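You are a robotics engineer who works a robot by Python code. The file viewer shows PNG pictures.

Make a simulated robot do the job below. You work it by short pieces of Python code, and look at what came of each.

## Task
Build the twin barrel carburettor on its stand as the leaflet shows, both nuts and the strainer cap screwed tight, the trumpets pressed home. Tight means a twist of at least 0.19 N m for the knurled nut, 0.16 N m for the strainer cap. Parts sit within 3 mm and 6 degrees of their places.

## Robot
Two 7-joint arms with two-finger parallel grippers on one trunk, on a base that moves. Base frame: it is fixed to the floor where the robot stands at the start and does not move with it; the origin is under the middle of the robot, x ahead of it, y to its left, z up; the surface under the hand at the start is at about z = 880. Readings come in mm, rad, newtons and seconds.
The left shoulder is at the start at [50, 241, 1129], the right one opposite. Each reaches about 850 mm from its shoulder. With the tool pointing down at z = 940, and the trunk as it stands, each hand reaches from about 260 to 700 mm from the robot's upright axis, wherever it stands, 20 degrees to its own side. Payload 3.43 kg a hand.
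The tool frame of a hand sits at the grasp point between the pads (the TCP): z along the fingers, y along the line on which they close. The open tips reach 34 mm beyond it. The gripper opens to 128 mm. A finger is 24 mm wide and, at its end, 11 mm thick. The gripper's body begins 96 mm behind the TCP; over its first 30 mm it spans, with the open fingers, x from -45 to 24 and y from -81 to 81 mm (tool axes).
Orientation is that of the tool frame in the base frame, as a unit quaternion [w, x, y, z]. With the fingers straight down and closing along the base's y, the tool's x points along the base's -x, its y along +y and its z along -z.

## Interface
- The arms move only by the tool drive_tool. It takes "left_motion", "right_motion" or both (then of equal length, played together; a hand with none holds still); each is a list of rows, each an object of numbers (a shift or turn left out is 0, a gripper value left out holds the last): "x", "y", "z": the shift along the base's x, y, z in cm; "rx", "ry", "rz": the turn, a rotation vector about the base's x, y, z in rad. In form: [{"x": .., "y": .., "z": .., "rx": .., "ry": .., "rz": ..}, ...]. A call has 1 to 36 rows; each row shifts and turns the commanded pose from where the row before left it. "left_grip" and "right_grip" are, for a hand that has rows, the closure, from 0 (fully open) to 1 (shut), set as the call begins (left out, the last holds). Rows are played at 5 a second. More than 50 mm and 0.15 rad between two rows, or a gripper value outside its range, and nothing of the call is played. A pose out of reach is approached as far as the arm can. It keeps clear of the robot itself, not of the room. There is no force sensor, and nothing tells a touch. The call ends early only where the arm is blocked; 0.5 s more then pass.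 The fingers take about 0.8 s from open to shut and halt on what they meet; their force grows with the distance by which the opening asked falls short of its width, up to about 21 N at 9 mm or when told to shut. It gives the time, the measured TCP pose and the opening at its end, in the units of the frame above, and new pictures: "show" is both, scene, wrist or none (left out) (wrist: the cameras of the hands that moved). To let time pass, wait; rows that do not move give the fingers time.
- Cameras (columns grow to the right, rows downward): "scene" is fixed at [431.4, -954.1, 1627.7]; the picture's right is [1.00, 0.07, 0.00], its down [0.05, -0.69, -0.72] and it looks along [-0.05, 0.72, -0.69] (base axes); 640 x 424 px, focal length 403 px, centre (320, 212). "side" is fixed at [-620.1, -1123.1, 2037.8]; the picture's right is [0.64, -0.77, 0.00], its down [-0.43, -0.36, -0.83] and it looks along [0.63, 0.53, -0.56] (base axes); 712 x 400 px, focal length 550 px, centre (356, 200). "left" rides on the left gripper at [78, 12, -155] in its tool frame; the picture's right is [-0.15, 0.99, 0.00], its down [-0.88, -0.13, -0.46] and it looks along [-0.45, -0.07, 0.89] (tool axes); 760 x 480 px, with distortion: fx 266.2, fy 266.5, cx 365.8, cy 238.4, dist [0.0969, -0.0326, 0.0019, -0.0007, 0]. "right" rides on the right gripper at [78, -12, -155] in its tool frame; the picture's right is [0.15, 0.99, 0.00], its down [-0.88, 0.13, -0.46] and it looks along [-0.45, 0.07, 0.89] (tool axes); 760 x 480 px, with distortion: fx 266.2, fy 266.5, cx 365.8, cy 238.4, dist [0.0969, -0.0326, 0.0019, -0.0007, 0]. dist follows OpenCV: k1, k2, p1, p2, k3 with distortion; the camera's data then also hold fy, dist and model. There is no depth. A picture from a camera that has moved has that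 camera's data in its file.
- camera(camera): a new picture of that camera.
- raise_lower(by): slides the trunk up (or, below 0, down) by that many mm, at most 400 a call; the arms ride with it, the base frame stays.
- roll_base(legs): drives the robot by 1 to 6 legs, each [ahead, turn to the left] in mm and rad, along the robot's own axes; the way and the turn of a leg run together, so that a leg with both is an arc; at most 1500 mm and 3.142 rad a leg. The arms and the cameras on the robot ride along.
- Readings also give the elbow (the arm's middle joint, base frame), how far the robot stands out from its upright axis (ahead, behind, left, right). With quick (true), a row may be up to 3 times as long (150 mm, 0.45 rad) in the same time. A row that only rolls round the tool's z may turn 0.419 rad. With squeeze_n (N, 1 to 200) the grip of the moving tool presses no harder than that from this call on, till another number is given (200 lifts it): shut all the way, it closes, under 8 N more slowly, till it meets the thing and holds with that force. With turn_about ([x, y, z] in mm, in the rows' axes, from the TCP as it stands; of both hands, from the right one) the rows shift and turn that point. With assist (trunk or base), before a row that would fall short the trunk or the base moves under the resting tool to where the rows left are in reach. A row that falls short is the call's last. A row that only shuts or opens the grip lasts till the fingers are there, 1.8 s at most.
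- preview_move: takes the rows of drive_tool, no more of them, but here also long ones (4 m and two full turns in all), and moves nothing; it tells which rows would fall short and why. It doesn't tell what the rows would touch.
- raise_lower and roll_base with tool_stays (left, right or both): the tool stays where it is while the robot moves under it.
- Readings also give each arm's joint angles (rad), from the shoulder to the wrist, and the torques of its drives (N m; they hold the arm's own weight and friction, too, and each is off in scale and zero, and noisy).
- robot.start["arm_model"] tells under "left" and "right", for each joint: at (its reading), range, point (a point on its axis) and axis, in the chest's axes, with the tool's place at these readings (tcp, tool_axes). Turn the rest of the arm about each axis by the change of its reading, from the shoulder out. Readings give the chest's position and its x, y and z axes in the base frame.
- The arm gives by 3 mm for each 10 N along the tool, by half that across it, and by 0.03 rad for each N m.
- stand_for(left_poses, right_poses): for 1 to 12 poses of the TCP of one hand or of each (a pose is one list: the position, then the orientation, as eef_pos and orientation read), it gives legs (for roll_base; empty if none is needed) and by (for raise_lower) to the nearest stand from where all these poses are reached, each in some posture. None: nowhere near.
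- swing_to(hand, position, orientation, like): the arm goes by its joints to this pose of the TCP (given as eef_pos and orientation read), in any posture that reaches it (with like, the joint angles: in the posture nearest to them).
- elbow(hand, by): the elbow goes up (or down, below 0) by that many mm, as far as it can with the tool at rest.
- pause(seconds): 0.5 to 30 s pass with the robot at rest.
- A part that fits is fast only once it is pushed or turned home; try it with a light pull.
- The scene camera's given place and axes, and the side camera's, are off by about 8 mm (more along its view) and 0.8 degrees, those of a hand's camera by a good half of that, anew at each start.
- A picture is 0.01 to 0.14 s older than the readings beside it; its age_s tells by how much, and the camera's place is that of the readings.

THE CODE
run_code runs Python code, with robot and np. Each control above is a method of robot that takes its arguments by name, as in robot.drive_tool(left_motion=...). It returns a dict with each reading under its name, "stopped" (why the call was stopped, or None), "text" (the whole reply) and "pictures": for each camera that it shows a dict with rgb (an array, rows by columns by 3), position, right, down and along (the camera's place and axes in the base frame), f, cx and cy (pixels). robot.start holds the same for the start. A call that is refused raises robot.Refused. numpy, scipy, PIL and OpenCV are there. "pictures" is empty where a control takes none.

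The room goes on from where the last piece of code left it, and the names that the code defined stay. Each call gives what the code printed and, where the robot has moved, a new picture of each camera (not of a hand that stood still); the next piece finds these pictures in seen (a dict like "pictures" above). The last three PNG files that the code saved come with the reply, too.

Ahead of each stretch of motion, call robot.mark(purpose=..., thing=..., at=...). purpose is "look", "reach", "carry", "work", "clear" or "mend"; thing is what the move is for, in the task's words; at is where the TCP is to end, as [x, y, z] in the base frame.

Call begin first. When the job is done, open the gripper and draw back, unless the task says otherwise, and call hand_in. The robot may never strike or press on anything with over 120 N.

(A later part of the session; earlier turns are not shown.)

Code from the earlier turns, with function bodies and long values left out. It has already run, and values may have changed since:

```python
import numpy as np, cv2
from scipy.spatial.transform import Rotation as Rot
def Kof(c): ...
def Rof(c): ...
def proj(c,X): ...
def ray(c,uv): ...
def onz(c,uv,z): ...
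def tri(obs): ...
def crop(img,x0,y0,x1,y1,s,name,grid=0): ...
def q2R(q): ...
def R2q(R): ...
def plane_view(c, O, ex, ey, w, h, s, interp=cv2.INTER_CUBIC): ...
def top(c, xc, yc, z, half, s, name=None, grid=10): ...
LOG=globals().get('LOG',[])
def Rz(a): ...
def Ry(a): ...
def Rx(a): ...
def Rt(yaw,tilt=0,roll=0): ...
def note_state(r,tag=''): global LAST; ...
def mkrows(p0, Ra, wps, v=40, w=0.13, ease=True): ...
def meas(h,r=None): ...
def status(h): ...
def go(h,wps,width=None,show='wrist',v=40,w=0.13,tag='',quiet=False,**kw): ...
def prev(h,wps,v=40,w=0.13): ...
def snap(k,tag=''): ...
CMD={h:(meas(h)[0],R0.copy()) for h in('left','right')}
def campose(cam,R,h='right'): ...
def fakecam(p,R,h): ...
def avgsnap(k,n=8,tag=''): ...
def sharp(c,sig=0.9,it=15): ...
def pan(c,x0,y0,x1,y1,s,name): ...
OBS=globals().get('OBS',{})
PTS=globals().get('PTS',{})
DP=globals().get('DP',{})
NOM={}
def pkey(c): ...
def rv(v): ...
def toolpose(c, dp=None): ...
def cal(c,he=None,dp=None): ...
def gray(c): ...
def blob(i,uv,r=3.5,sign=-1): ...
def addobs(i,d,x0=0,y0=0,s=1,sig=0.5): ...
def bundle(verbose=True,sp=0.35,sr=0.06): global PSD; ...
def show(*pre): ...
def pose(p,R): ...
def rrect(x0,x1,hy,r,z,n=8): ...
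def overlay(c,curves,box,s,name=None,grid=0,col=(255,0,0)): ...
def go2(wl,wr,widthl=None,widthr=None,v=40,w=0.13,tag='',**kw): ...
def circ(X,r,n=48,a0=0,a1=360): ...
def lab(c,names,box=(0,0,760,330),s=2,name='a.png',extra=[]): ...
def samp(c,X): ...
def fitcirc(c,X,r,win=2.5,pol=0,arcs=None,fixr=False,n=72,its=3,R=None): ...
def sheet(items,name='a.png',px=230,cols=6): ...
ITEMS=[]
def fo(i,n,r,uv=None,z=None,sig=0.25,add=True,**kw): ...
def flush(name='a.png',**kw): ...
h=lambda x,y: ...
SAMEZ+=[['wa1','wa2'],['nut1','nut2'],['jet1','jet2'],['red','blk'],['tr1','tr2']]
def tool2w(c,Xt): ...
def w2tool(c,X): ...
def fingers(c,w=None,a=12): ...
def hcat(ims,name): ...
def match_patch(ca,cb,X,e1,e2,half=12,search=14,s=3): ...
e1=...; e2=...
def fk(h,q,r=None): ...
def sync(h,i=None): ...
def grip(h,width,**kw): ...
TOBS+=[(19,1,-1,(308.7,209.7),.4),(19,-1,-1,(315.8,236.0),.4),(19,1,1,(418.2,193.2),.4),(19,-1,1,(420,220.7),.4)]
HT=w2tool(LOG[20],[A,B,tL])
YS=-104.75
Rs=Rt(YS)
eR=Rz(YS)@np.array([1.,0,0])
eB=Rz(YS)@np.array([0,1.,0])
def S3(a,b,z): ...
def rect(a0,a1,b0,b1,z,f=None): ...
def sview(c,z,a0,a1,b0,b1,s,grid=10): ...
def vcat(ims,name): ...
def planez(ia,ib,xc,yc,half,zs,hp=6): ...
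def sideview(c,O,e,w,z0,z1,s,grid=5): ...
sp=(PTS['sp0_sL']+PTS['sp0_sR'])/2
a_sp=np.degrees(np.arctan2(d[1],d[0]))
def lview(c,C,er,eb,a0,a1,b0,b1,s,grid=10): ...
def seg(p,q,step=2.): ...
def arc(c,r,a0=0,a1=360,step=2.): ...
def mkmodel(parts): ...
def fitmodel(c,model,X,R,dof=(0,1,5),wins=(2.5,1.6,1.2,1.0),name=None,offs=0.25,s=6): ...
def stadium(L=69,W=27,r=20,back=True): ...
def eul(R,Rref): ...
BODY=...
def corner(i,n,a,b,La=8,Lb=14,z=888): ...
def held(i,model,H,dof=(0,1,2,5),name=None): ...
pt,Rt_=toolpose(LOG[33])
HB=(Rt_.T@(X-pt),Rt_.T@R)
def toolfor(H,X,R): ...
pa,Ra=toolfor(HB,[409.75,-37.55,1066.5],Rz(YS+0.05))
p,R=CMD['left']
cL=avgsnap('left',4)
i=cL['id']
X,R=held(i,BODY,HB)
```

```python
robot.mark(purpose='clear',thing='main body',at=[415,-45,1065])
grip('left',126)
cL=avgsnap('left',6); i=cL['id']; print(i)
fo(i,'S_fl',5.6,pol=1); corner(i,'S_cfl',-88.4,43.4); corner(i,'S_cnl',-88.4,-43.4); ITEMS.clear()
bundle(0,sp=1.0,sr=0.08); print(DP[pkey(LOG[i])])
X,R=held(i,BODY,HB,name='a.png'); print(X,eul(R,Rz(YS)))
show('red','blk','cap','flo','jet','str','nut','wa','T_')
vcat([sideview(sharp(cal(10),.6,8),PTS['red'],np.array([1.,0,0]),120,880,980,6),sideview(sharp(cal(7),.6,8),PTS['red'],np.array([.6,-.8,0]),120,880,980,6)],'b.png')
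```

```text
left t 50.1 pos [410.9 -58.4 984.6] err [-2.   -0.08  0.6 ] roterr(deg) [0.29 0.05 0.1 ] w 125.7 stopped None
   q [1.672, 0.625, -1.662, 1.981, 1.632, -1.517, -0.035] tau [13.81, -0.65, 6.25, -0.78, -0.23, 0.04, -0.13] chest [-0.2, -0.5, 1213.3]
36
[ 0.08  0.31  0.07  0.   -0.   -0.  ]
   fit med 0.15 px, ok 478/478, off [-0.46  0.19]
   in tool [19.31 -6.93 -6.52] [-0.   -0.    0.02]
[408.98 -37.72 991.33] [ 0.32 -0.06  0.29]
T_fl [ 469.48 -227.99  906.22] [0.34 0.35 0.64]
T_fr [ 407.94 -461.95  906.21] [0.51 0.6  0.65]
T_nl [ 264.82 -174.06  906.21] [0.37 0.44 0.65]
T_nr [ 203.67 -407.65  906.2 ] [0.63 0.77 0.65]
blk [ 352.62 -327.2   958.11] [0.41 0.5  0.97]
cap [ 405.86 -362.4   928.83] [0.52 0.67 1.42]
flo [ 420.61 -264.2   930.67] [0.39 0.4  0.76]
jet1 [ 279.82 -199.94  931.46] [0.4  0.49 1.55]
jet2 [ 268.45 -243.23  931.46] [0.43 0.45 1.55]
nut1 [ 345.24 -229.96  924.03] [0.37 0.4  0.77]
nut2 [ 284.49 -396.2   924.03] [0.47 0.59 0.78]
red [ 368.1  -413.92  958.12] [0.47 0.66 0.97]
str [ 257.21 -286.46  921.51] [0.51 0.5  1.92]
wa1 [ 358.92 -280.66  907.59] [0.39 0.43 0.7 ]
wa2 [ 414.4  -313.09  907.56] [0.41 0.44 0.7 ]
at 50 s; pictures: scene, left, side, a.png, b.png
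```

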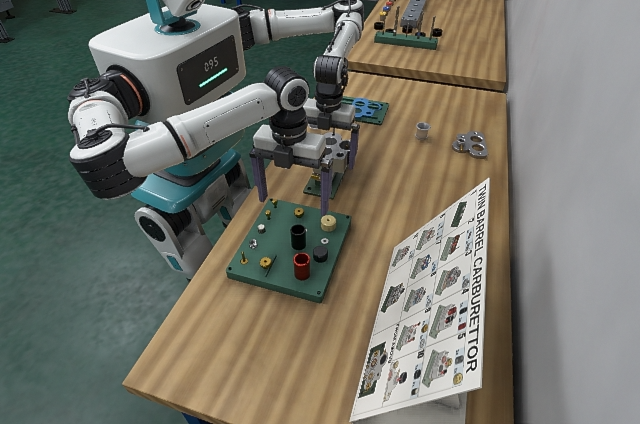

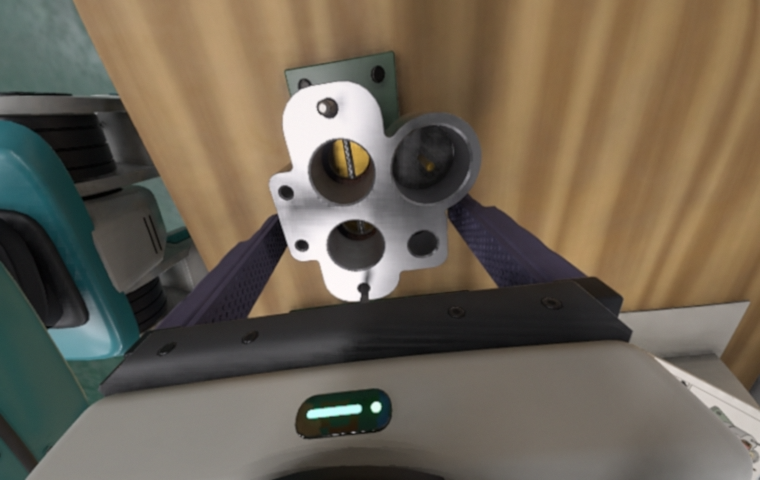

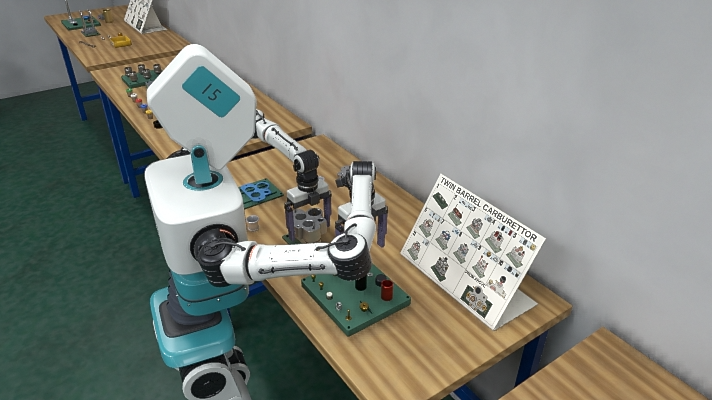

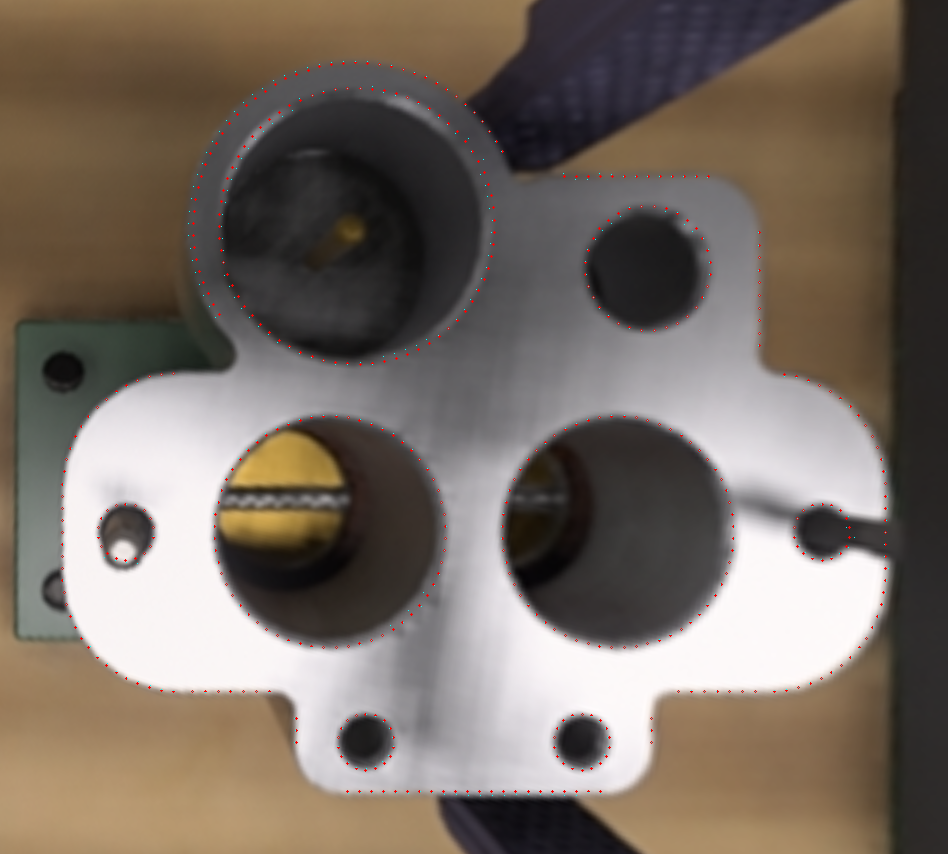

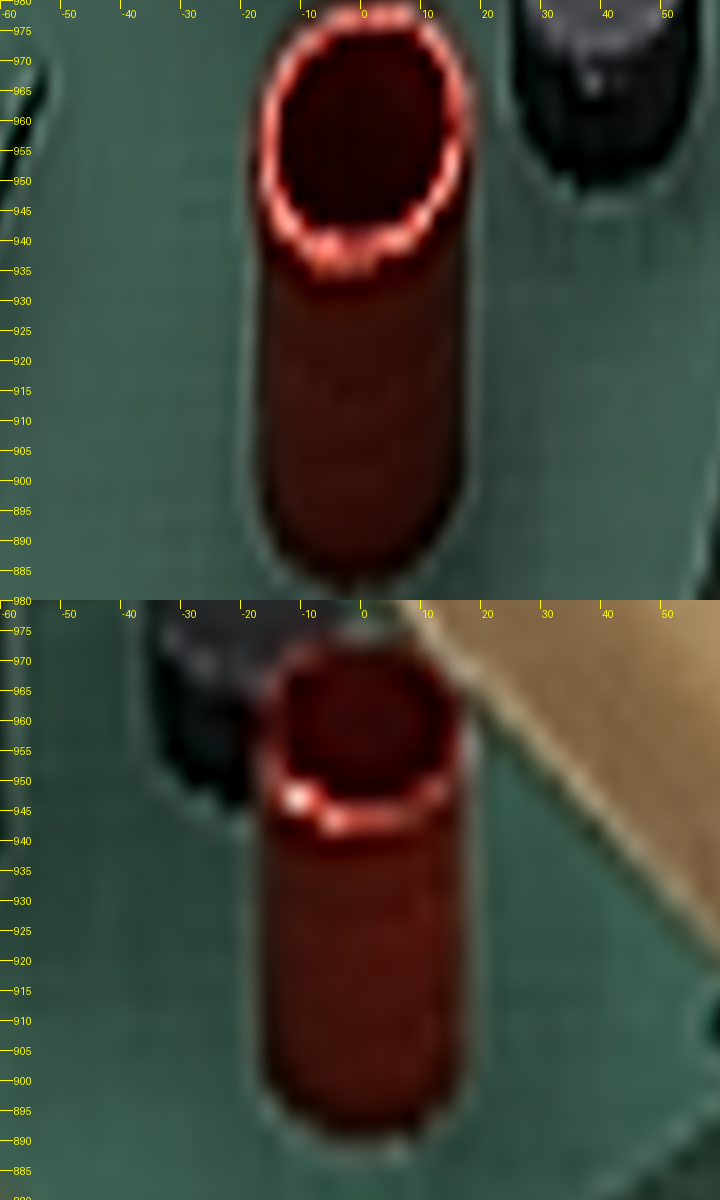

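```python
SPM=mkmodel([(s_,0,0) for s_ in stadium()+[seg((-48,-27),(48,-27)),seg((48,27),(-48,27))]]+[(arc((-24,0),15.2),0,1),(arc((24,0),15.2),0,1)])
print(fitmodel(cal(30),SPM,[409.8,-37.7,944.5],Rz(YS),dof=(0,1,2,5))[0],fitmodel(cal(27),SPM,sp,Rz(a_sp),dof=(0,1,2,5))[0])
for n in('S_cnl','S_cfl','S_fl'): print(n,[(i,proj(cal(i),PTS[n])[0]-OBS[(i,n)][0]) for i in(35,36)])
OBS.pop((35,'S_cnl')); OBS.pop((36,'S_cnl')); bundle(0,sp=1.0,sr=0.08)
BX,BRm=held(36,BODY,HB); print(BX,eul(BRm,Rz(YS)))
sync('left',36); sync('right',18)
p,R=CMD['left']
G0=(PTS['g0_bL']+PTS['g0_bR'])/2; gG=G0+eR*22+eB*16
red=PTS['red']
robot.mark(purpose='reach',thing='red venturi',at=[red[0],red[1],978])
go2([([p[0]+.5,p[1],1045],None,25),([p[0]+15,p[1]+50,1068],Rs),([gG[0],gG[1]-60,1040],Rs,45),([gG[0],gG[1],985],Rs,30)],
    [([red[0],red[1],1020],Rs,20)],widthl=112,widthr=56) if False else None
go2([([p[0]+.5,p[1],1045],None,25),([p[0]+15,p[1]+50,1068],Rs),([gG[0],gG[1]-60,1040],Rs,45),([gG[0],gG[1],985],Rs,30)],
    [([red[0],red[1],1015],Rs,16)],widthr=58)
cL=avgsnap('left',6); cR=avgsnap('right',6); print(cL['id'],cR['id'])
lab(cR['id'],[n for n in PTS if n[0] in 'T' or n[:2] in('re','bl','ca','fl','je','st','nu','wa')],name='a.png')
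```

```text
fit med 0.14 px, ok 263/263, off [-0.23 -0.02]
   fit med 0.13 px, ok 263/263, off [-0.06  0.2 ]
[410.17 -37.66 944.87] [423.52 376.1  897.52]
S_cnl [(35, array([ 0.7 , -0.24])), (36, array([ 0.02, -0.02]))]
S_cfl [(35, array([-1.36, -0.11])), (36, array([ 0.03, -0.06]))]
S_fl [(35, array([0.04, 0.13])), (36, array([-0.05,  0.08]))]
   fit med 0.15 px, ok 478/478, off [-0.45  0.19]
   in tool [19.32 -6.94 -6.56] [-0.   -0.    0.02]
[408.96 -37.74 991.5 ] [ 0.32 -0.06  0.3 ]
left t 53.6 pos [516.3 321.2 985.1] err [0.44 1.39 0.1 ] roterr(deg) [-0.18 -0.14 -0.04] w 125.7 stopped None
   q [1.637, 1.684, -1.587, 1.892, 1.58, -1.616, -1.187] tau [6.58, -1.26, 6.92, -0.33, -0.28, -0.04, -0.02] chest [-0.6, -0.5, 1206.8]
right t 53.6 pos [ 368.  -414.7 1015.5] err [-0.13 -0.74  0.5 ] roterr(deg) [ 0.05 -0.25  0.05] w 57.5 stopped None
   q [1.689, 0.73, -1.599, 1.573, -1.484, 1.616, -0.906] tau [13.74, 0.19, 6.55, -0.91, 0.15, -0.03, -0.02] chest [-0.6, -0.5, 1206.8]
rows 15
37 38
at 54 s; pictures: scene, right, left, side, a.png
```

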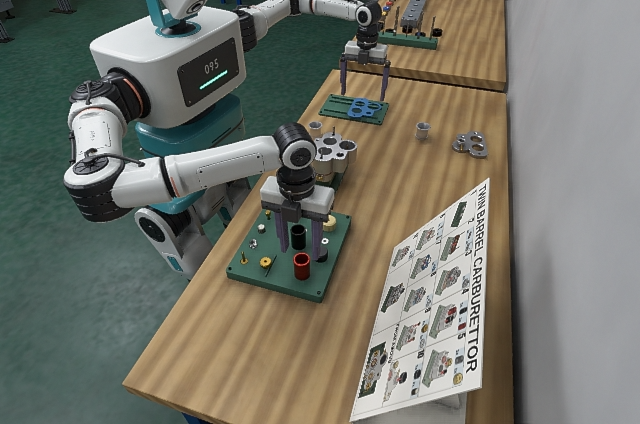

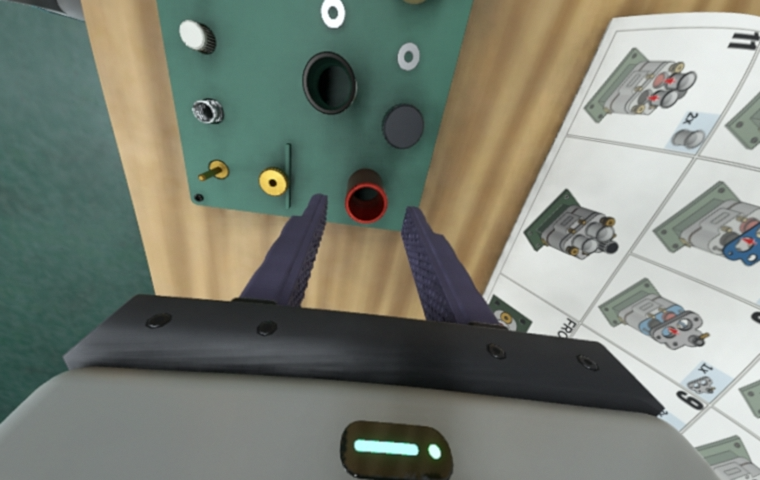

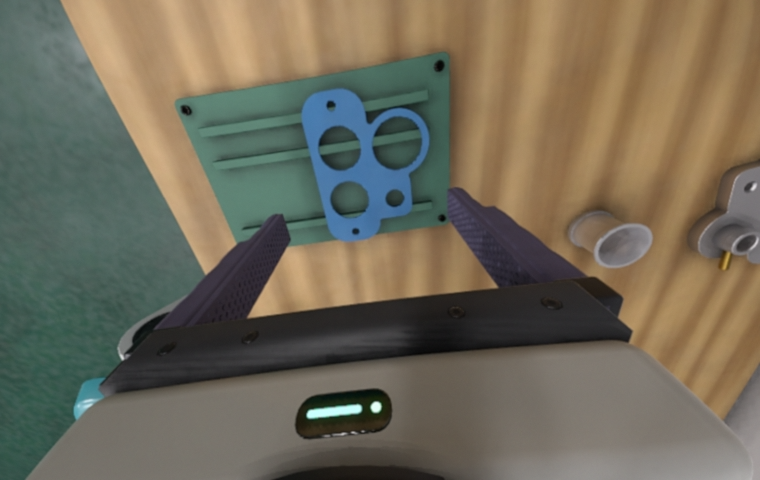

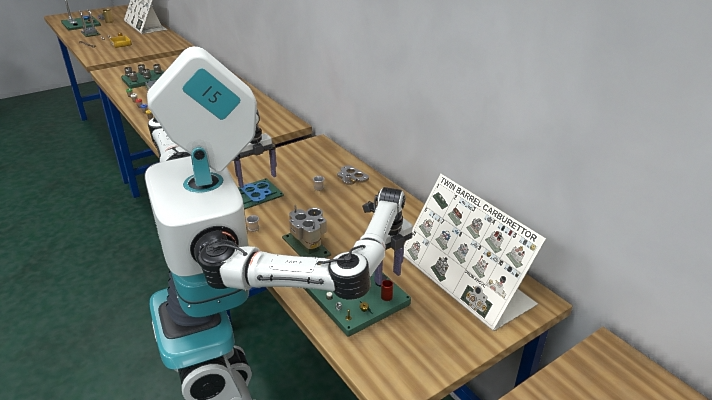

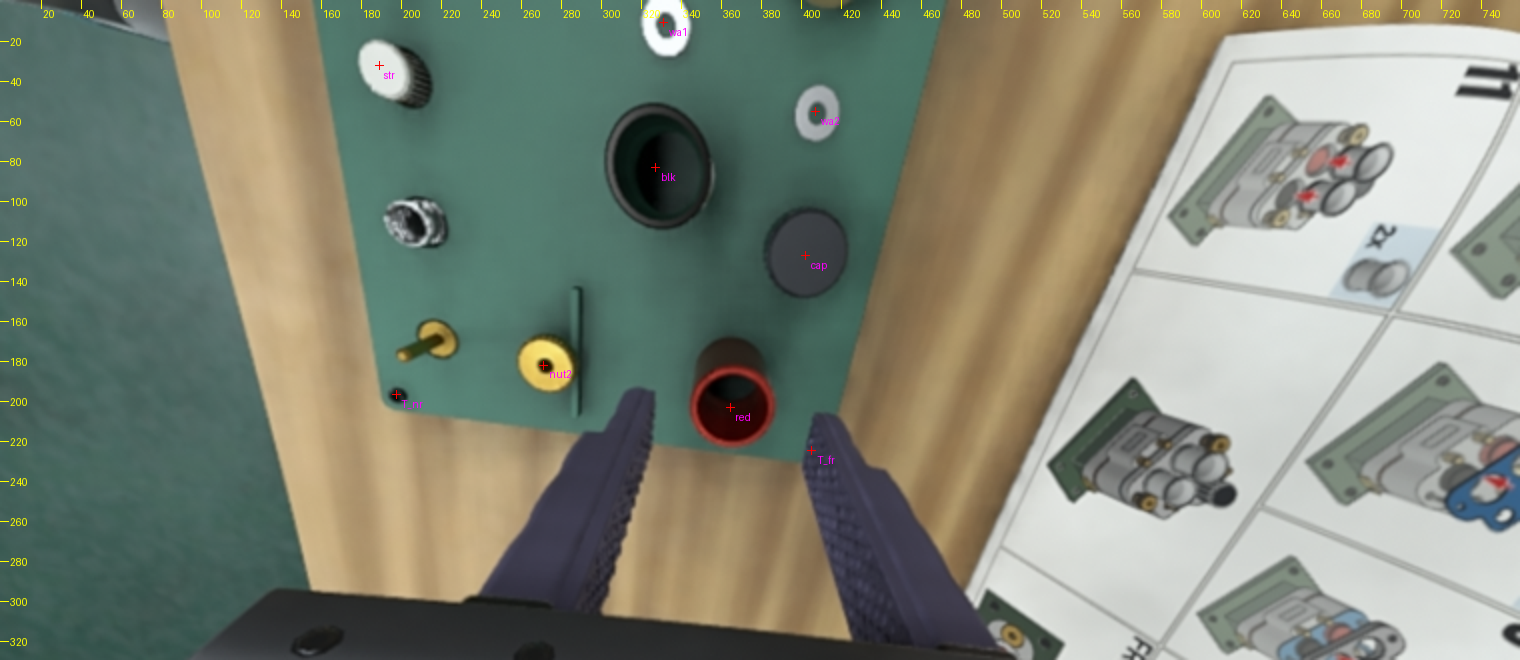

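```python
def leafmatch(i,thr=0.93):
    got=[]
    for n in [n for n in PTS if n.startswith('L_') and (9,n) in OBS]:
        c=cal(i); uv0=proj(c,PTS[n])[0]; q=(PTS[n]-c['position'])@Rof(c).T
        if q[2]<50 or np.hypot(q[0],q[1])/q[2]>1.55 or not(15<uv0[0]<745 and 15<uv0[1]<465): continue
        uv,sc=match_patch(cal(9),c,PTS[n],e1,e2,search=5)
        if sc>thr: OBS[(i,n)]=(uv,0.4); got.append(n)
    return got
i=38; print(leafmatch(i))
fo(i,'T_nr',3.7,pol=1); fo(i,'red',17.4,pol=0); fo(i,'blk',17.4,pol=1); fo(i,'cap',16.3,pol=1); fo(i,'nut2',11.6,pol=-1); fo(i,'wa2',8.9,pol=-1); fo(i,'str',8.1,h(384,68),pol=-1)
fo(i,'pis',9,h(437,339),z=908,pol=-1)
addobs(38,dict(pis_t=(404,355)),0,0,2,sig=.7); addobs(10,dict(pis_t=(139,862),pis=(145,906)),215,80,5,sig=.7); addobs(11,dict(pis_t=(802,932),pis=(800,977)),215,155,6,sig=.7)
i=37
for n in('G_nl','G_fl','G_fr'): fo(i,n,3.8,pol=1)
fo(i,'g0_bL',18.7); fo(i,'g0_bR',18.7); fo(i,'g0_fl',21.8); fo(i,'g0_pu',8.8); fo(i,'g0_sL',3.6); fo(i,'g0_sR',3.6,(355.5,231),z=895.7); fo(i,'tr2',22.7,pol=-1,sig=.3)
SAMEZ[8].append('g0_sR')
flush()
bundle(1,sp=0.9,sr=0.08); show('red','blk','cap','flo','jet','str','nut','wa','T_','pis','g0')
c=cal(38); hcat([overlay(c,fingers(c),(280,180,350,260),10,None,10),overlay(c,fingers(c),(385,195,455,275),10,None,10)],'b.png')
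crop(sharp(LOG[38],.8,10)['rgb'],165,10,445,235,5,'c.png')
```

```text
['L_i11', 'L_n9', 'L_p11', 'L_p8', 'L_pf']
chi2 240.9 dof 562
left [-0.49  3.28 -6.83 -0.01  0.33  0.42] sd [0.31 0.21 0.55 0.04 0.06 0.05]
right [-2.12 -1.48  1.66 -0.75 -0.08  0.09] sd [0.36 0.27 0.53 0.06 0.08 0.06]
scene [ 5.85 -8.11  6.37 -0.29 -0.06 -1.17] sd [2.12 1.36 2.27 0.09 0.13 0.07]
side [ 5.82  3.56  2.21  0.32 -0.73  0.1 ] sd [3.86 2.99 5.42 0.14 0.16 0.08]
fin [11.45  0.62 33.99] [-0.14  0.29 -0.37 -0.21  0.2   0.75 -0.52  1.47  1.39  0.42 -0.43 -0.13 -0.56 -0.17 -0.02  0.38  0.14 -0.86  0.05 -1.21  0.12  0.    0.15  0.52]
30 left n 5 rms 0.18 [ 1.08  0.58  0.14 -0.   -0.03  0.04] []
31 left n 16 rms 0.43 [ 0.36 -0.02  0.18 -0.04  0.02 -0.04] []
32 left n 1 rms 0.11 [-0.47  0.41  0.39 -0.01  0.01 -0.02] []
33 left n 5 rms 0.15 [ 0.79 -0.54  0.14 -0.01 -0.02 -0.04] []
35 left n 2 rms 0.78 [-0.59 -0.22 -0.43 -0.01  0.02  0.02] [('S_cfl', 1.0)]
36 left n 2 rms 0.10 [ 0.05  0.25  0.16  0.01 -0.    0.  ] []
37 left n 10 rms 0.15 [ 0.02  0.   -0.26  0.06  0.06 -0.04] []
38 right n 14 rms 0.11 [-0.53  0.43  0.41  0.01 -0.   -0.01] []
T_fl [ 469.57 -228.05  906.05] [0.31 0.31 0.59]
T_fr [ 408.09 -462.06  906.04] [0.46 0.52 0.6 ]
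T_nl [ 264.82 -174.14  906.05] [0.34 0.39 0.6 ]
T_nr [ 203.58 -407.72  906.04] [0.51 0.54 0.6 ]
blk [ 352.77 -327.37  957.64] [0.34 0.38 0.8 ]
cap [ 405.36 -361.52  930.29] [0.4  0.44 1.19]
flo [ 420.71 -264.28  930.5 ] [0.35 0.35 0.72]
g0_bL [512.09 368.4  895.8 ] [0.42 0.44 0.65]
g0_bR [499.88 322.03 895.8 ] [0.43 0.44 0.65]
g0_fl [560.5  351.44 895.76] [0.42 0.43 0.65]
g0_pu [541.16 305.87 895.78] [0.39 0.4  0.65]
g0_sL [520.65 401.22 895.85] [0.43 0.45 0.65]
g0_sR [491.13 288.97 895.8 ] [0.45 0.48 0.65]
jet1 [ 279.83 -199.99  930.79] [0.36 0.44 1.46]
jet2 [ 268.46 -243.34  930.79] [0.39 0.4  1.46]
nut1 [ 345.33 -230.06  923.79] [0.33 0.36 0.71]
nut2 [ 284.61 -396.39  923.79] [0.4  0.48 0.72]
pis [ 231.33 -383.29  904.48] [0.85 0.56 1.47]
pis_t [ 231.65 -383.15  935.11] [0.93 0.72 1.46]
red [ 368.41 -414.26  957.64] [0.39 0.51 0.8 ]
str [ 256.99 -286.79  919.65] [0.41 0.41 0.95]
wa1 [ 359.03 -280.78  907.36] [0.35 0.37 0.65]
wa2 [ 414.6  -313.25  907.32] [0.34 0.36 0.65]
at 54 s; pictures: a.png, b.png, c.png
```

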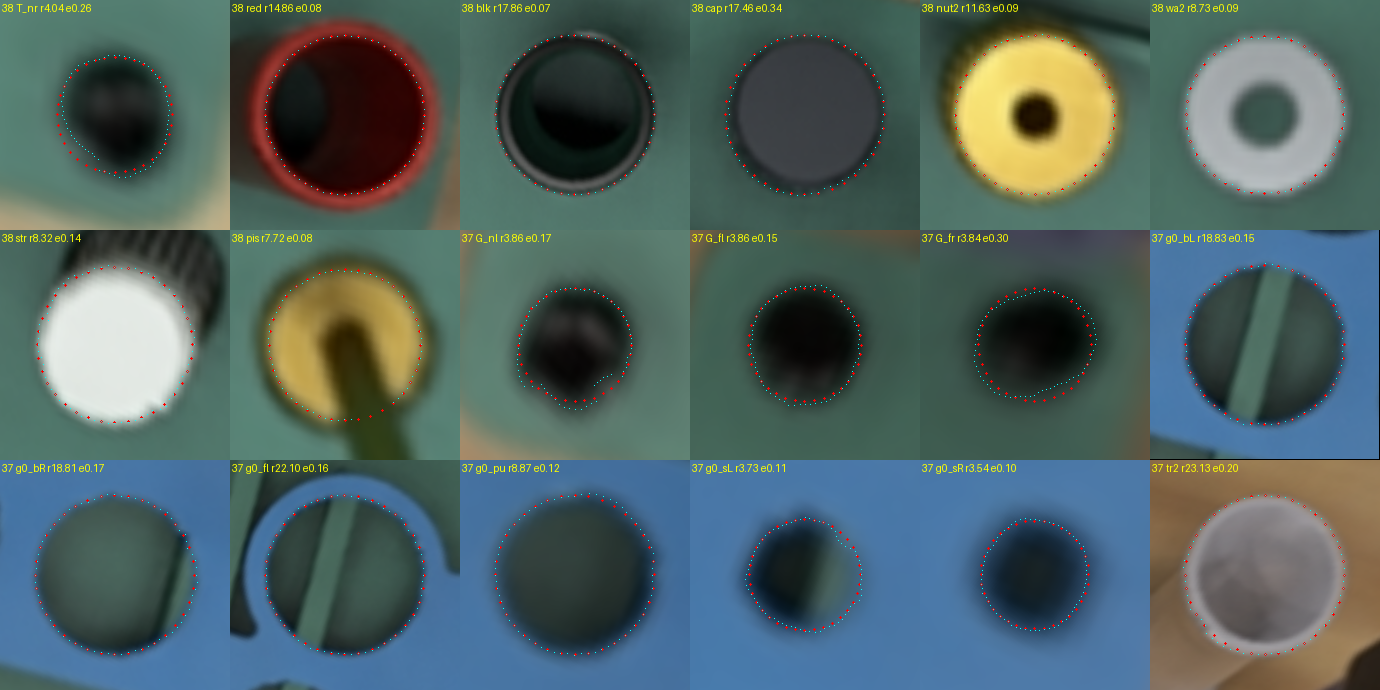

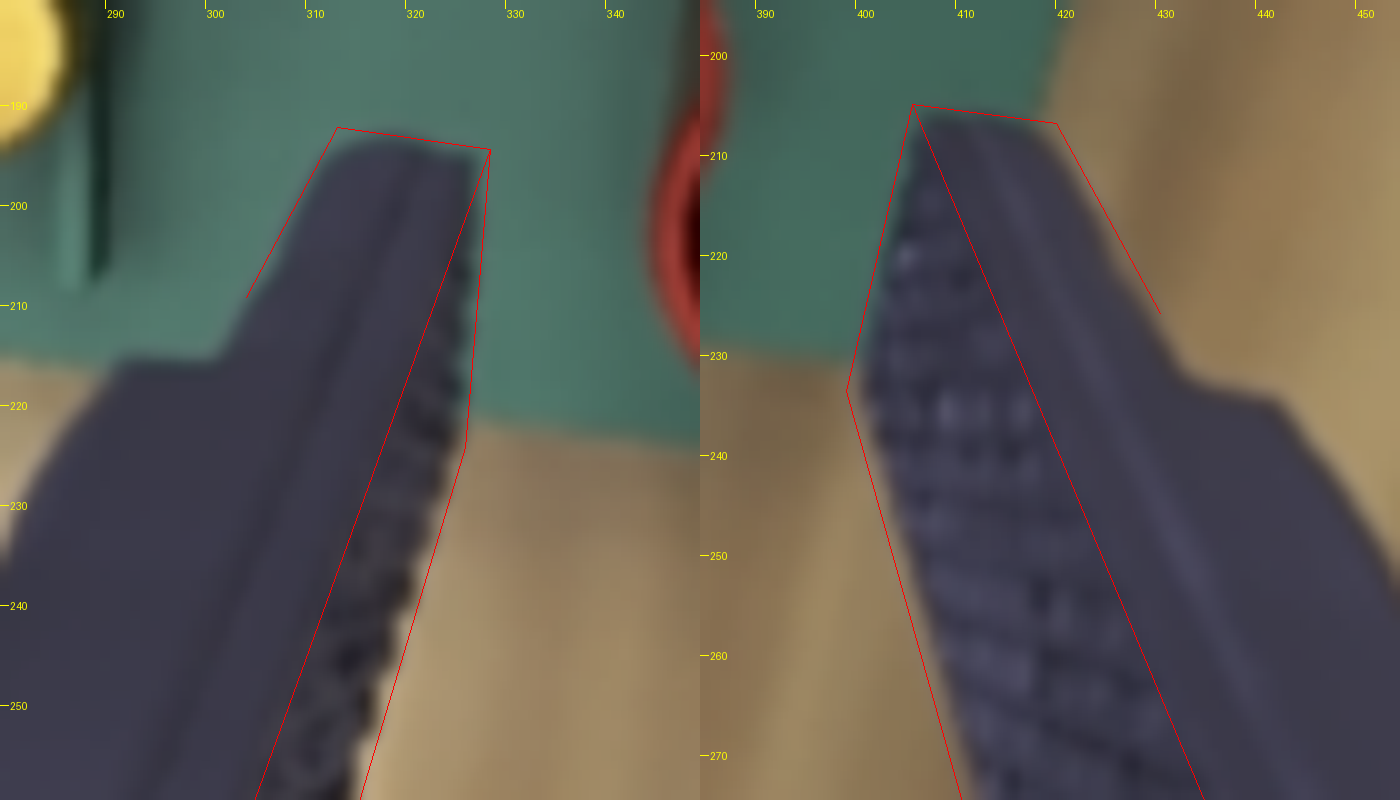

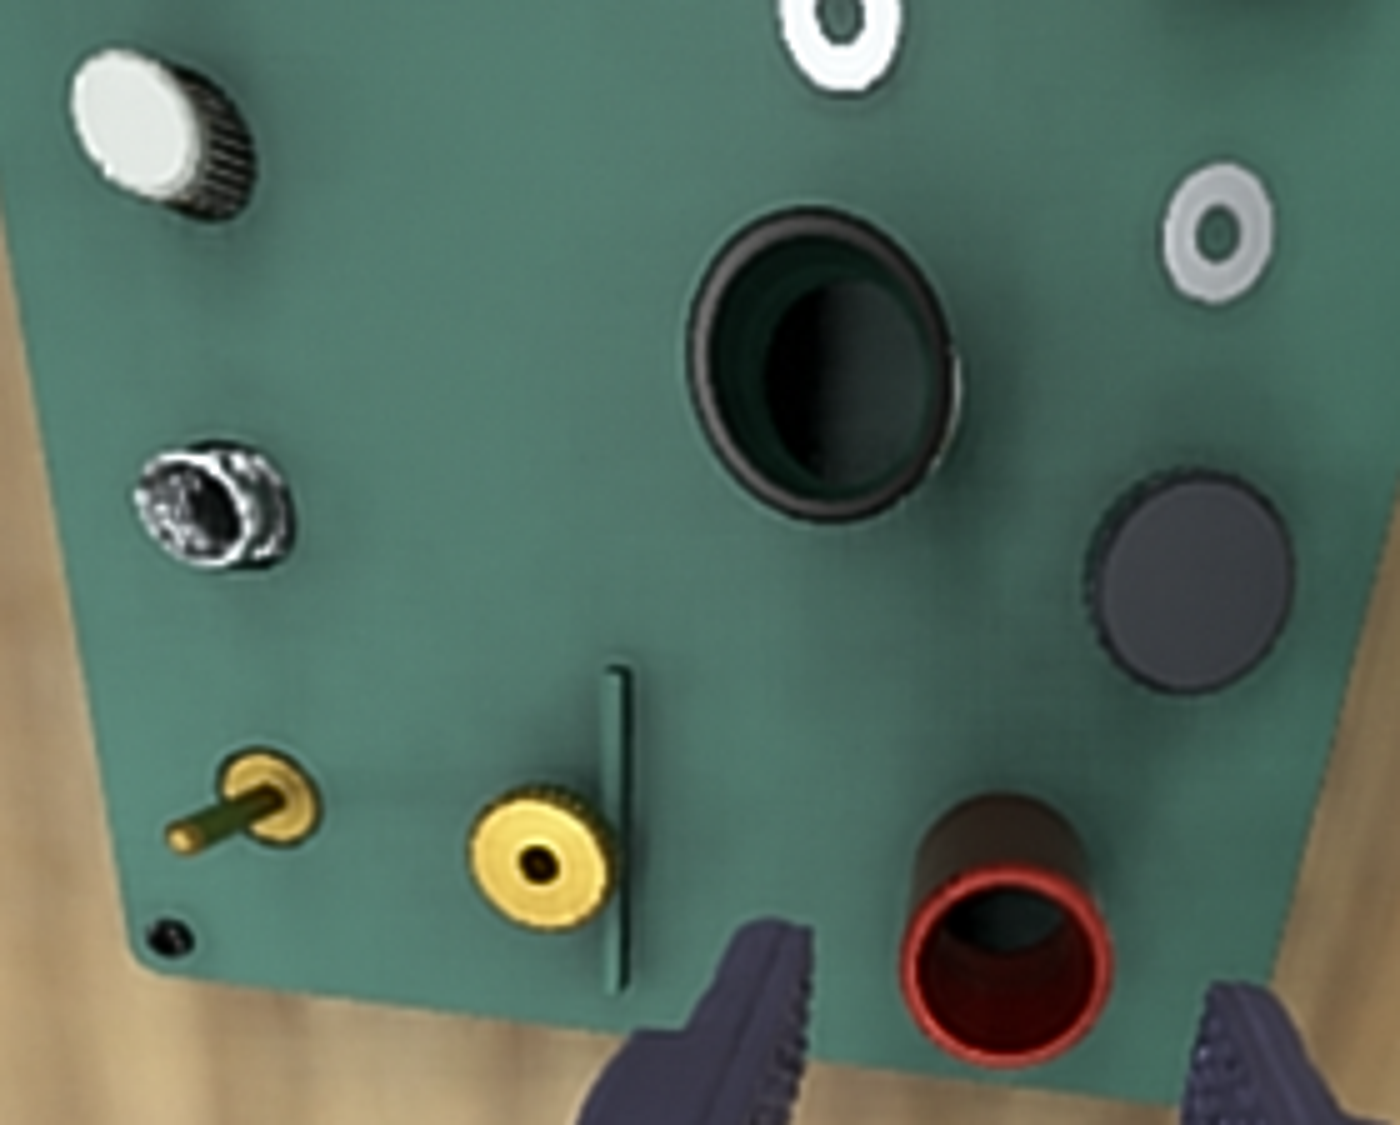

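```python
TOBS+=[(38,1,-1,(327.0,194.8),.4),(38,-1,-1,(325.2,224.0),.6),(38,1,1,(406.3,205.8),.4),(38,-1,1,(400.3,233.5),.6)]
bundle(0,sp=0.9,sr=0.08)
sync('right',38); red=PTS['red']
go('right',[([red[0],red[1],990],Rs,14),([red[0],red[1],979.5],None,6)],show=None)
grip('right',0)
cR=avgsnap('right',6); i=cR['id']; print(i)
fo(i,'T_nr',3.9,pol=1); fo(i,'cap',17.2,pol=1,sig=.5); fo(i,'nut2',11.6,pol=-1); fo(i,'blk',17.8,pol=1); fo(i,'wa2',8.8,pol=-1); print(leafmatch(i))
bundle(0,sp=0.9,sr=0.08); print(DP[pkey(LOG[i])],toolpose(LOG[i])[0])
X,_=fo(i,'red',14.9,pol=1,add=False); flush(); print(X,PTS['red'],w2tool(LOG[i],X))
HV=w2tool(LOG[i],X)[0]
```

```text
right t 54.9 pos [ 368.  -415.1  978.8] err [-0.41 -0.88 -0.7 ] roterr(deg) [0.04 0.32 0.21] w 57.5 stopped None
   q [1.625, 0.726, -1.625, 1.571, -1.527, 1.557, -0.909] tau [13.58, 0.53, 6.58, -0.48, 0.06, -0.15, 0.01] chest [-0.6, -0.4, 1207.0]
   pics [] rows 4
right t 55.9 pos [ 368.  -415.2  978.6] err [-0.41 -0.98 -0.9 ] roterr(deg) [0.04 0.32 0.21] w 34.6 stopped None
   q [1.625, 0.728, -1.625, 1.571, -1.529, 1.557, -0.909] tau [14.03, -0.03, 6.48, -0.83, 0.13, -0.03, -0.04] chest [-0.6, -0.4, 1207.0]
39
['L_n9', 'L_pf']
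[-0.09  0.09 -0.19 -0.01 -0.01  0.03] [ 367.91 -415.11  978.41]
[ 368.17 -414.25  957.75] [ 368.41 -414.22  957.75] [[ 0.9   0.09 20.66]]
at 56 s; pictures: scene, right, side, a.png
```

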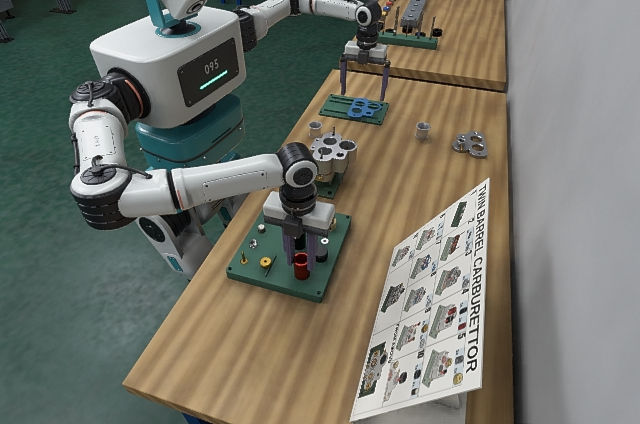

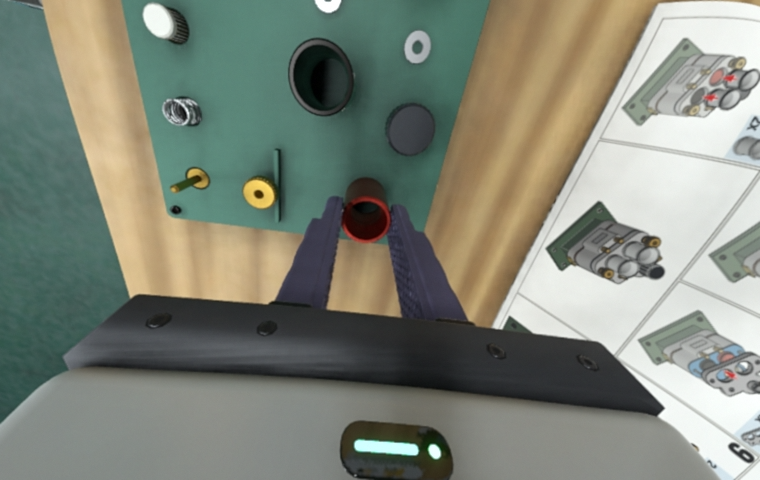

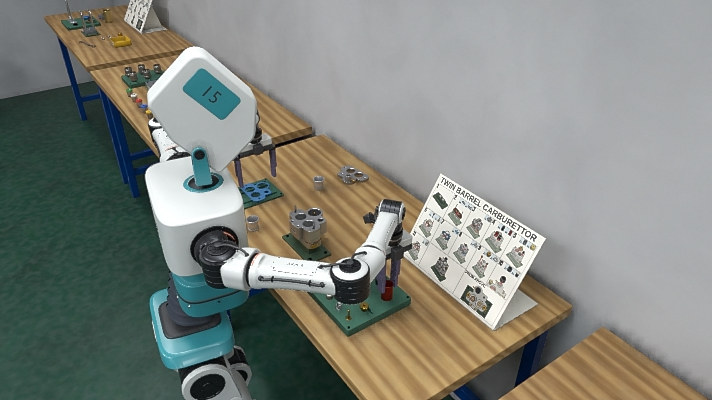

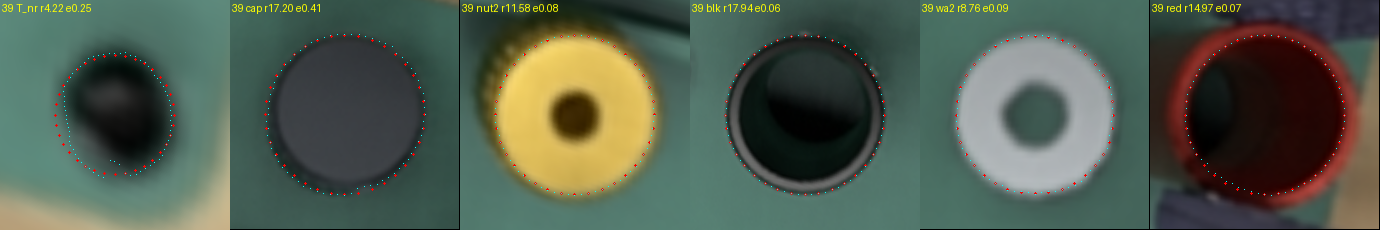

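```python
def B3(a,b,z): return np.array([BX[0],BX[1],0])+Rz(YB)@np.array([a,b,0])+[0,0,z]
YB=YS+0.25
sync('right',39); p,R=CMD['right']
tgt=B3(-24,0,0)-Rs@np.array([HV[0],HV[1],0])
robot.mark(purpose='carry',thing='red venturi',at=[tgt[0],tgt[1],1027])
go('right',[(p+[0,0,20],None,14),(p+[3,10,75],Rs,35),([400,-170,1108],Rs,45),([tgt[0]-1,tgt[1]-8,1105],Rs,40),([tgt[0],tgt[1],1073],Rs,14)],show=None)
cR=avgsnap('right',6); i=cR['id']; print(i)
lab(i,[n for n in PTS if n[0] in 'S' or n[:2] in('ti','tr')],name='a.png',extra=[circ(B3(-24,0,991.2),19.1),circ(B3(24,0,991.2),19.1)])
```

```text
right t 59.7 pos [ 413.9  -15.6 1072.2] err [-0.75 -0.25 -0.8 ] roterr(deg) [0.02 0.16 0.21] w 34.6 stopped None
   q [1.826, -0.283, -1.534, 1.173, -1.33, 1.635, -0.283] tau [12.41, 3.32, 6.06, -1.62, 0.11, -0.12, -0.02] chest [1.1, 0.0, 1211.6]
   pics [] rows 17
40
at 60 s; pictures: scene, right, side, a.png
```

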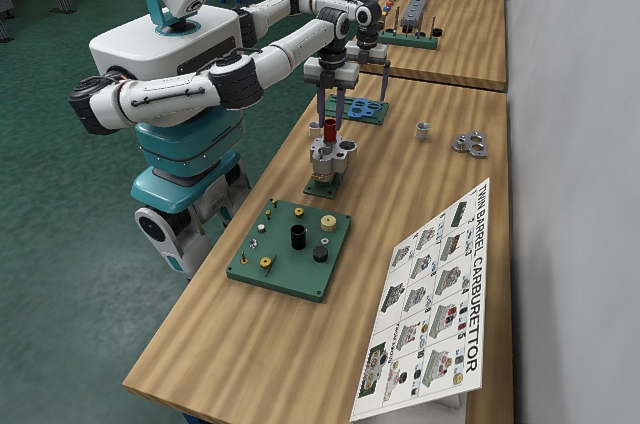

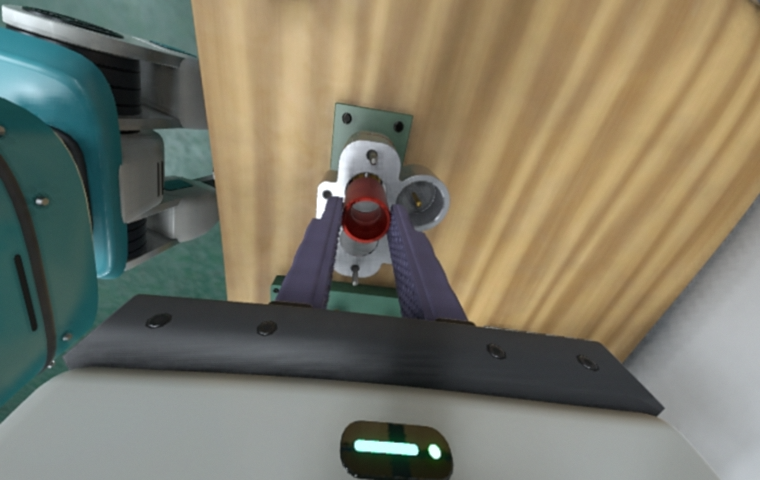

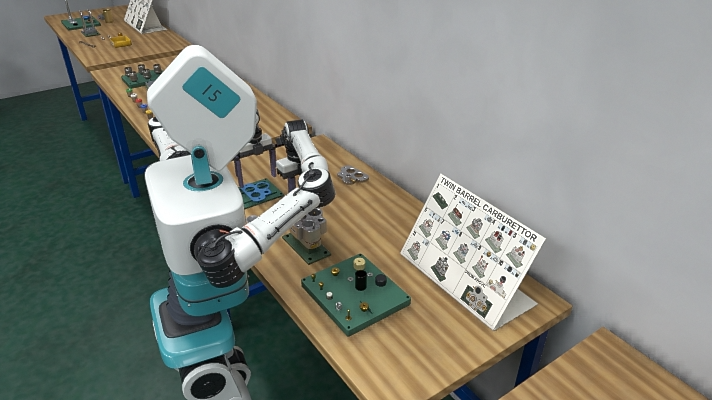

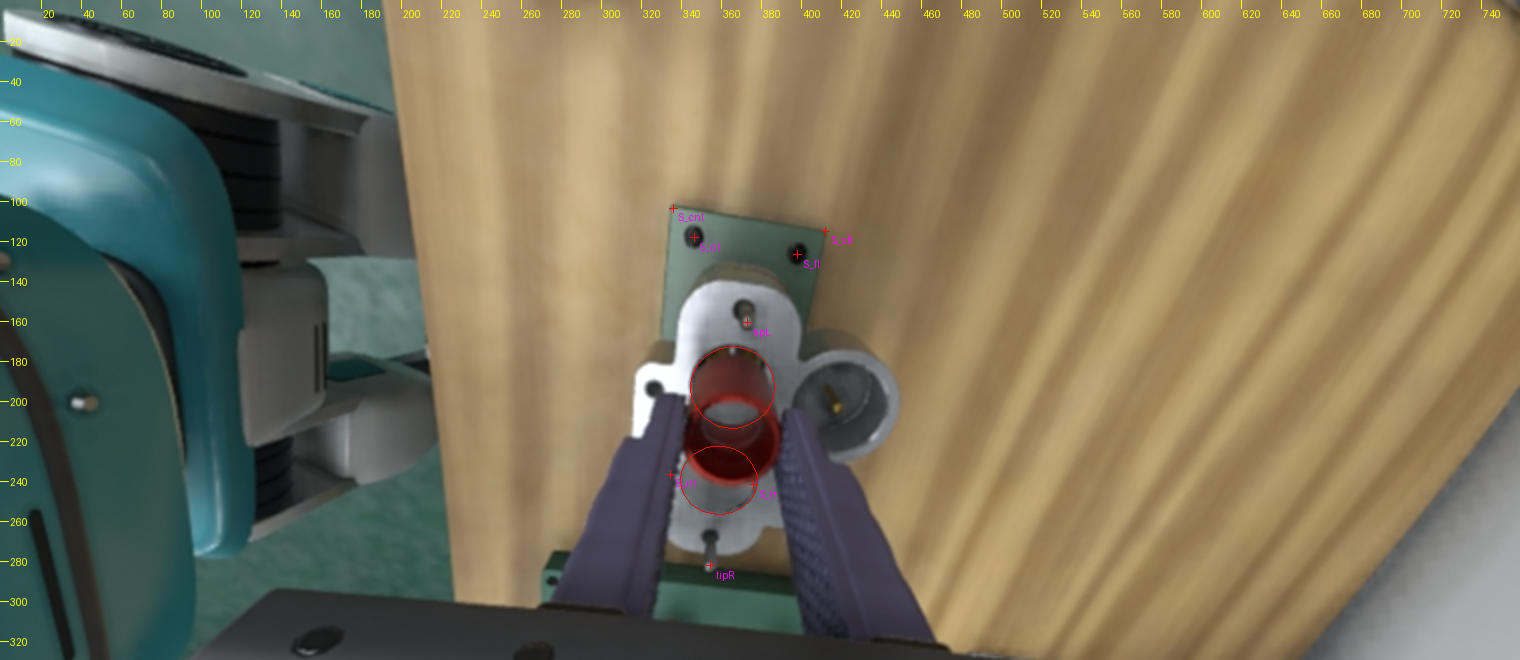

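```python
open('/workdir/k.py','w').write('''
import io,contextlib
def occl(c,extra=[],dil=3):
    m=np.zeros(c['rgb'].shape[:2],np.uint8)
    if c['name'] in NOM:
        w=c['w']/2
        def hull(Xt):
            uv=proj(c,tool2w(c,Xt)); cv2.fillConvexPoly(m,cv2.convexHull(np.round(uv).astype(np.int32)),1)
        for s in(-1,1):
            hull([[x,s*y,z] for x in(-12,12) for y in(w,w+11.5) for z in(34,-10)])
            hull([[x,s*y,z] for x in(-12.5,12.5) for y,z in((w,-2),(w+12,-2),(w+20,-10),(w,-96),(w+23,-96))])
        if c['name']=='right': cv2.fillPoly(m,[np.array([[0,420],[60,350],[135,293],[280,300],[560,330],[665,400],[760,440],[760,480],[0,480]])],1)
        else: cv2.fillPoly(m,[np.array([[0,480],[95,390],[150,328],[400,298],[575,280],[635,330],[760,450],[760,480]])],1)
    for Xw in extra:
        cv2.fillConvexPoly(m,cv2.convexHull(np.round(proj(c,Xw)).astype(np.int32)),1)
    return cv2.dilate(m,cv2.getStructuringElement(cv2.MORPH_ELLIPSE,(2*dil+1,2*dil+1)))
def vis(c,model,X,R,extra=[],dil=3):
    Pm,N,G=model; uv=np.round(proj(c,np.array(X)+Pm@R.T)).astype(int); m=occl(c,extra,dil)
    ok=(uv[:,0]>3)&(uv[:,0]<m.shape[1]-4)&(uv[:,1]>3)&(uv[:,1]<m.shape[0]-4); ok[ok]=m[uv[ok,1],uv[ok,0]]==0
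    return Pm[ok],N[ok],G[ok]
def cyl(X,r,h,R=None):
    R=np.eye(3) if R is None else R; c_=circ([0,0,0],r,24)
    return np.array(X)+np.r_[c_,c_-[0,0,h]]@R.T
def heldcyl(c,H,r,L):
    c_=circ([0,0,0],r,24); return tool2w(c,np.r_[c_+H,c_+H+[0,0,L]])
def addmodel(i,pre,X,R,keys,sig=0.2):
    c=cal(i)
    for n,p in keys.items():
        Xw=X+R@np.array(p,float); OBS[(i,pre+n)]=(proj(c,Xw)[0],sig); PTS.setdefault(pre+n,Xw)
def standobs(i,which='nf'):
    n0=len(ITEMS)
    if 'n' in which: fo(i,'S_nl',5.6,pol=1); corner(i,'S_cnl',-88.4,-43.4)
    if 'f' in which: fo(i,'S_fl',5.6,pol=1); corner(i,'S_cfl',-88.4,43.4); OBS[(i,'S_cfl')]=(OBS[(i,'S_cfl')][0],0.6)
''')
exec(open('/workdir/k.py').read())
for k in list(OBS):
    if k[1]=='S_cfl': OBS[k]=(OBS[k][0],0.6)
BK={'sL':(-58,0,0),'sR':(58,0,0),'fl':(-19.5,51,0),'jL':(-18,-35,0)}
SAMEZ.append(['B_'+k for k in BK])
def studs(): return [cyl(B3(a,0,1016),3,25) for a in(-58,58)]
def bodyfit(i,extra=[],add=True,name=None,dof=(0,1,2,5)):
    c=cal(i); X0=np.array(BX); R0_=Rz(YB)
    X,R=fitmodel(c,vis(c,BODY,X0,R0_,extra+studs(),2),X0,R0_,dof=dof,name=name,offs=0.4)
    if add: addmodel(i,'B_',X,R,BK)
    print('   body',X,'yaw',eul(R,Rz(YS))[2]); return X,R
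bodyfit(36); standobs(40); ITEMS.clear(); bundle(0,sp=0.9,sr=0.08)
i=40; c=cal(i); ex_=[heldcyl(c,HV,17.7,53.6)]
bodyfit(i,ex_,name='a.png')
addobs(40,dict(tipL=(746,322,2.5),tipR=(709,566,2.2)),0,0,2); OBS[(28,'tipL')]=(blob(28,proj(cal(28),PTS['tipL'])[0],2.5,1),.3); OBS[(30,'tipL')]=(blob(30,(340,155.5),4,1),.4)
OBS[(40,'tipL')]=(blob(40,h(746,322),2.5,1),.4); OBS[(40,'tipR')]=(blob(40,h(709,566),2.5,1),.4); SAMEZ.append(['tipL','tipR'])
bundle(1,sp=0.9,sr=0.08); show('B_','tip')
X,R=bodyfit(i,ex_,add=False); c=cal(i)
Xt,_=fo(i,'red',14.9,proj(c,tool2w(c,HV))[0],z=tool2w(c,HV)[0][2],pol=1,add=False,arcs=[(120,420)]); ITEMS.clear(); print('top in tool',w2tool(c,Xt))
bot=tool2w(c,HV+[0,0,53.6])[0]; print('bottom',bot,'barrel',X+R@[-24,0,0])
overlay(sharp(c,.8,8),[circ(bot,17.5),circ(X+R@[-24,0,0],19.1)],(330,160,405,250),11,'b.png')
```

```text
fit med 0.17 px, ok 411/411, off [-0.43  0.19]
   body [408.98 -37.74 991.39] yaw 0.3247321826011763
   fit med 0.22 px, ok 224/224, off [ 0.12 -0.  ]
   body [409.08 -38.28 987.93] yaw 0.6013920381285363
chi2 258.3 dof 604
left [-0.44  3.25 -6.93 -0.02  0.33  0.41] sd [0.3  0.21 0.52 0.04 0.06 0.05]
right [-2.07 -1.38  1.64 -0.75 -0.08  0.11] sd [0.33 0.24 0.5  0.05 0.07 0.05]
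scene [ 5.88 -8.06  6.67 -0.3  -0.05 -1.17] sd [2.1  1.32 2.25 0.09 0.13 0.07]
side [ 5.5   3.89  2.39  0.32 -0.73  0.09] sd [3.84 2.94 5.41 0.14 0.15 0.08]
fin [11.48  0.67 33.99] [-0.21  0.19 -0.39 -0.14  0.27  0.68 -0.45  1.57  1.    0.39 -0.77  0.05 -0.62 -0.24 -0.12  0.5   0.05 -0.95 -0.   -1.13  0.24 -0.09  0.26  0.6   1.11  0.53
 -0.13 -0.71  0.07 -0.1  -0.43 -0.6 ]
32 left n 1 rms 0.12 [-0.51  0.5   0.39 -0.01  0.01 -0.02] []
33 left n 5 rms 0.33 [ 0.66 -0.53  0.13 -0.01 -0.02 -0.02] []
35 left n 2 rms 0.78 [-0.41 -0.36 -0.23 -0.01  0.01  0.01] []
36 left n 6 rms 0.23 [ 0.02  0.27 -0.99  0.   -0.03  0.04] []
37 left n 10 rms 0.15 [ 0.01  0.03 -0.24  0.06  0.06 -0.04] []
38 right n 14 rms 0.09 [-0.61  0.48  0.53  0.01  0.01 -0.02] []
39 right n 7 rms 0.24 [-0.1   0.13 -0.18 -0.01 -0.01  0.04] []
40 right n 10 rms 0.54 [ 0.47 -0.58  0.17 -0.    0.01 -0.06] [('S_cnl', 0.8)]
B_fl [462.92 -30.98 991.85] [0.36 0.55 1.45]
B_jL [380.15 -11.36 991.86] [0.48 0.45 1.44]
B_sL [423.47  18.4  991.85] [0.3  0.31 1.44]
B_sR [395.1  -92.73 991.86] [0.4  0.96 1.45]
tipL [ 424.32   18.99 1018.36] [0.36 0.41 2.35]
tipR [ 395.09  -92.62 1018.36] [0.63 1.77 2.35]
   fit med 0.22 px, ok 227/227, off [ 0.09 -0.01]
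   body [409.15 -38.3  989.06] yaw 0.5499407075121748
top in tool [[ 0.95  0.1  20.66]]
bottom [414.53 -15.31 998.1 ] barrel [415.03 -15.04 989.06]
at 60 s; pictures: a.png, b.png
```

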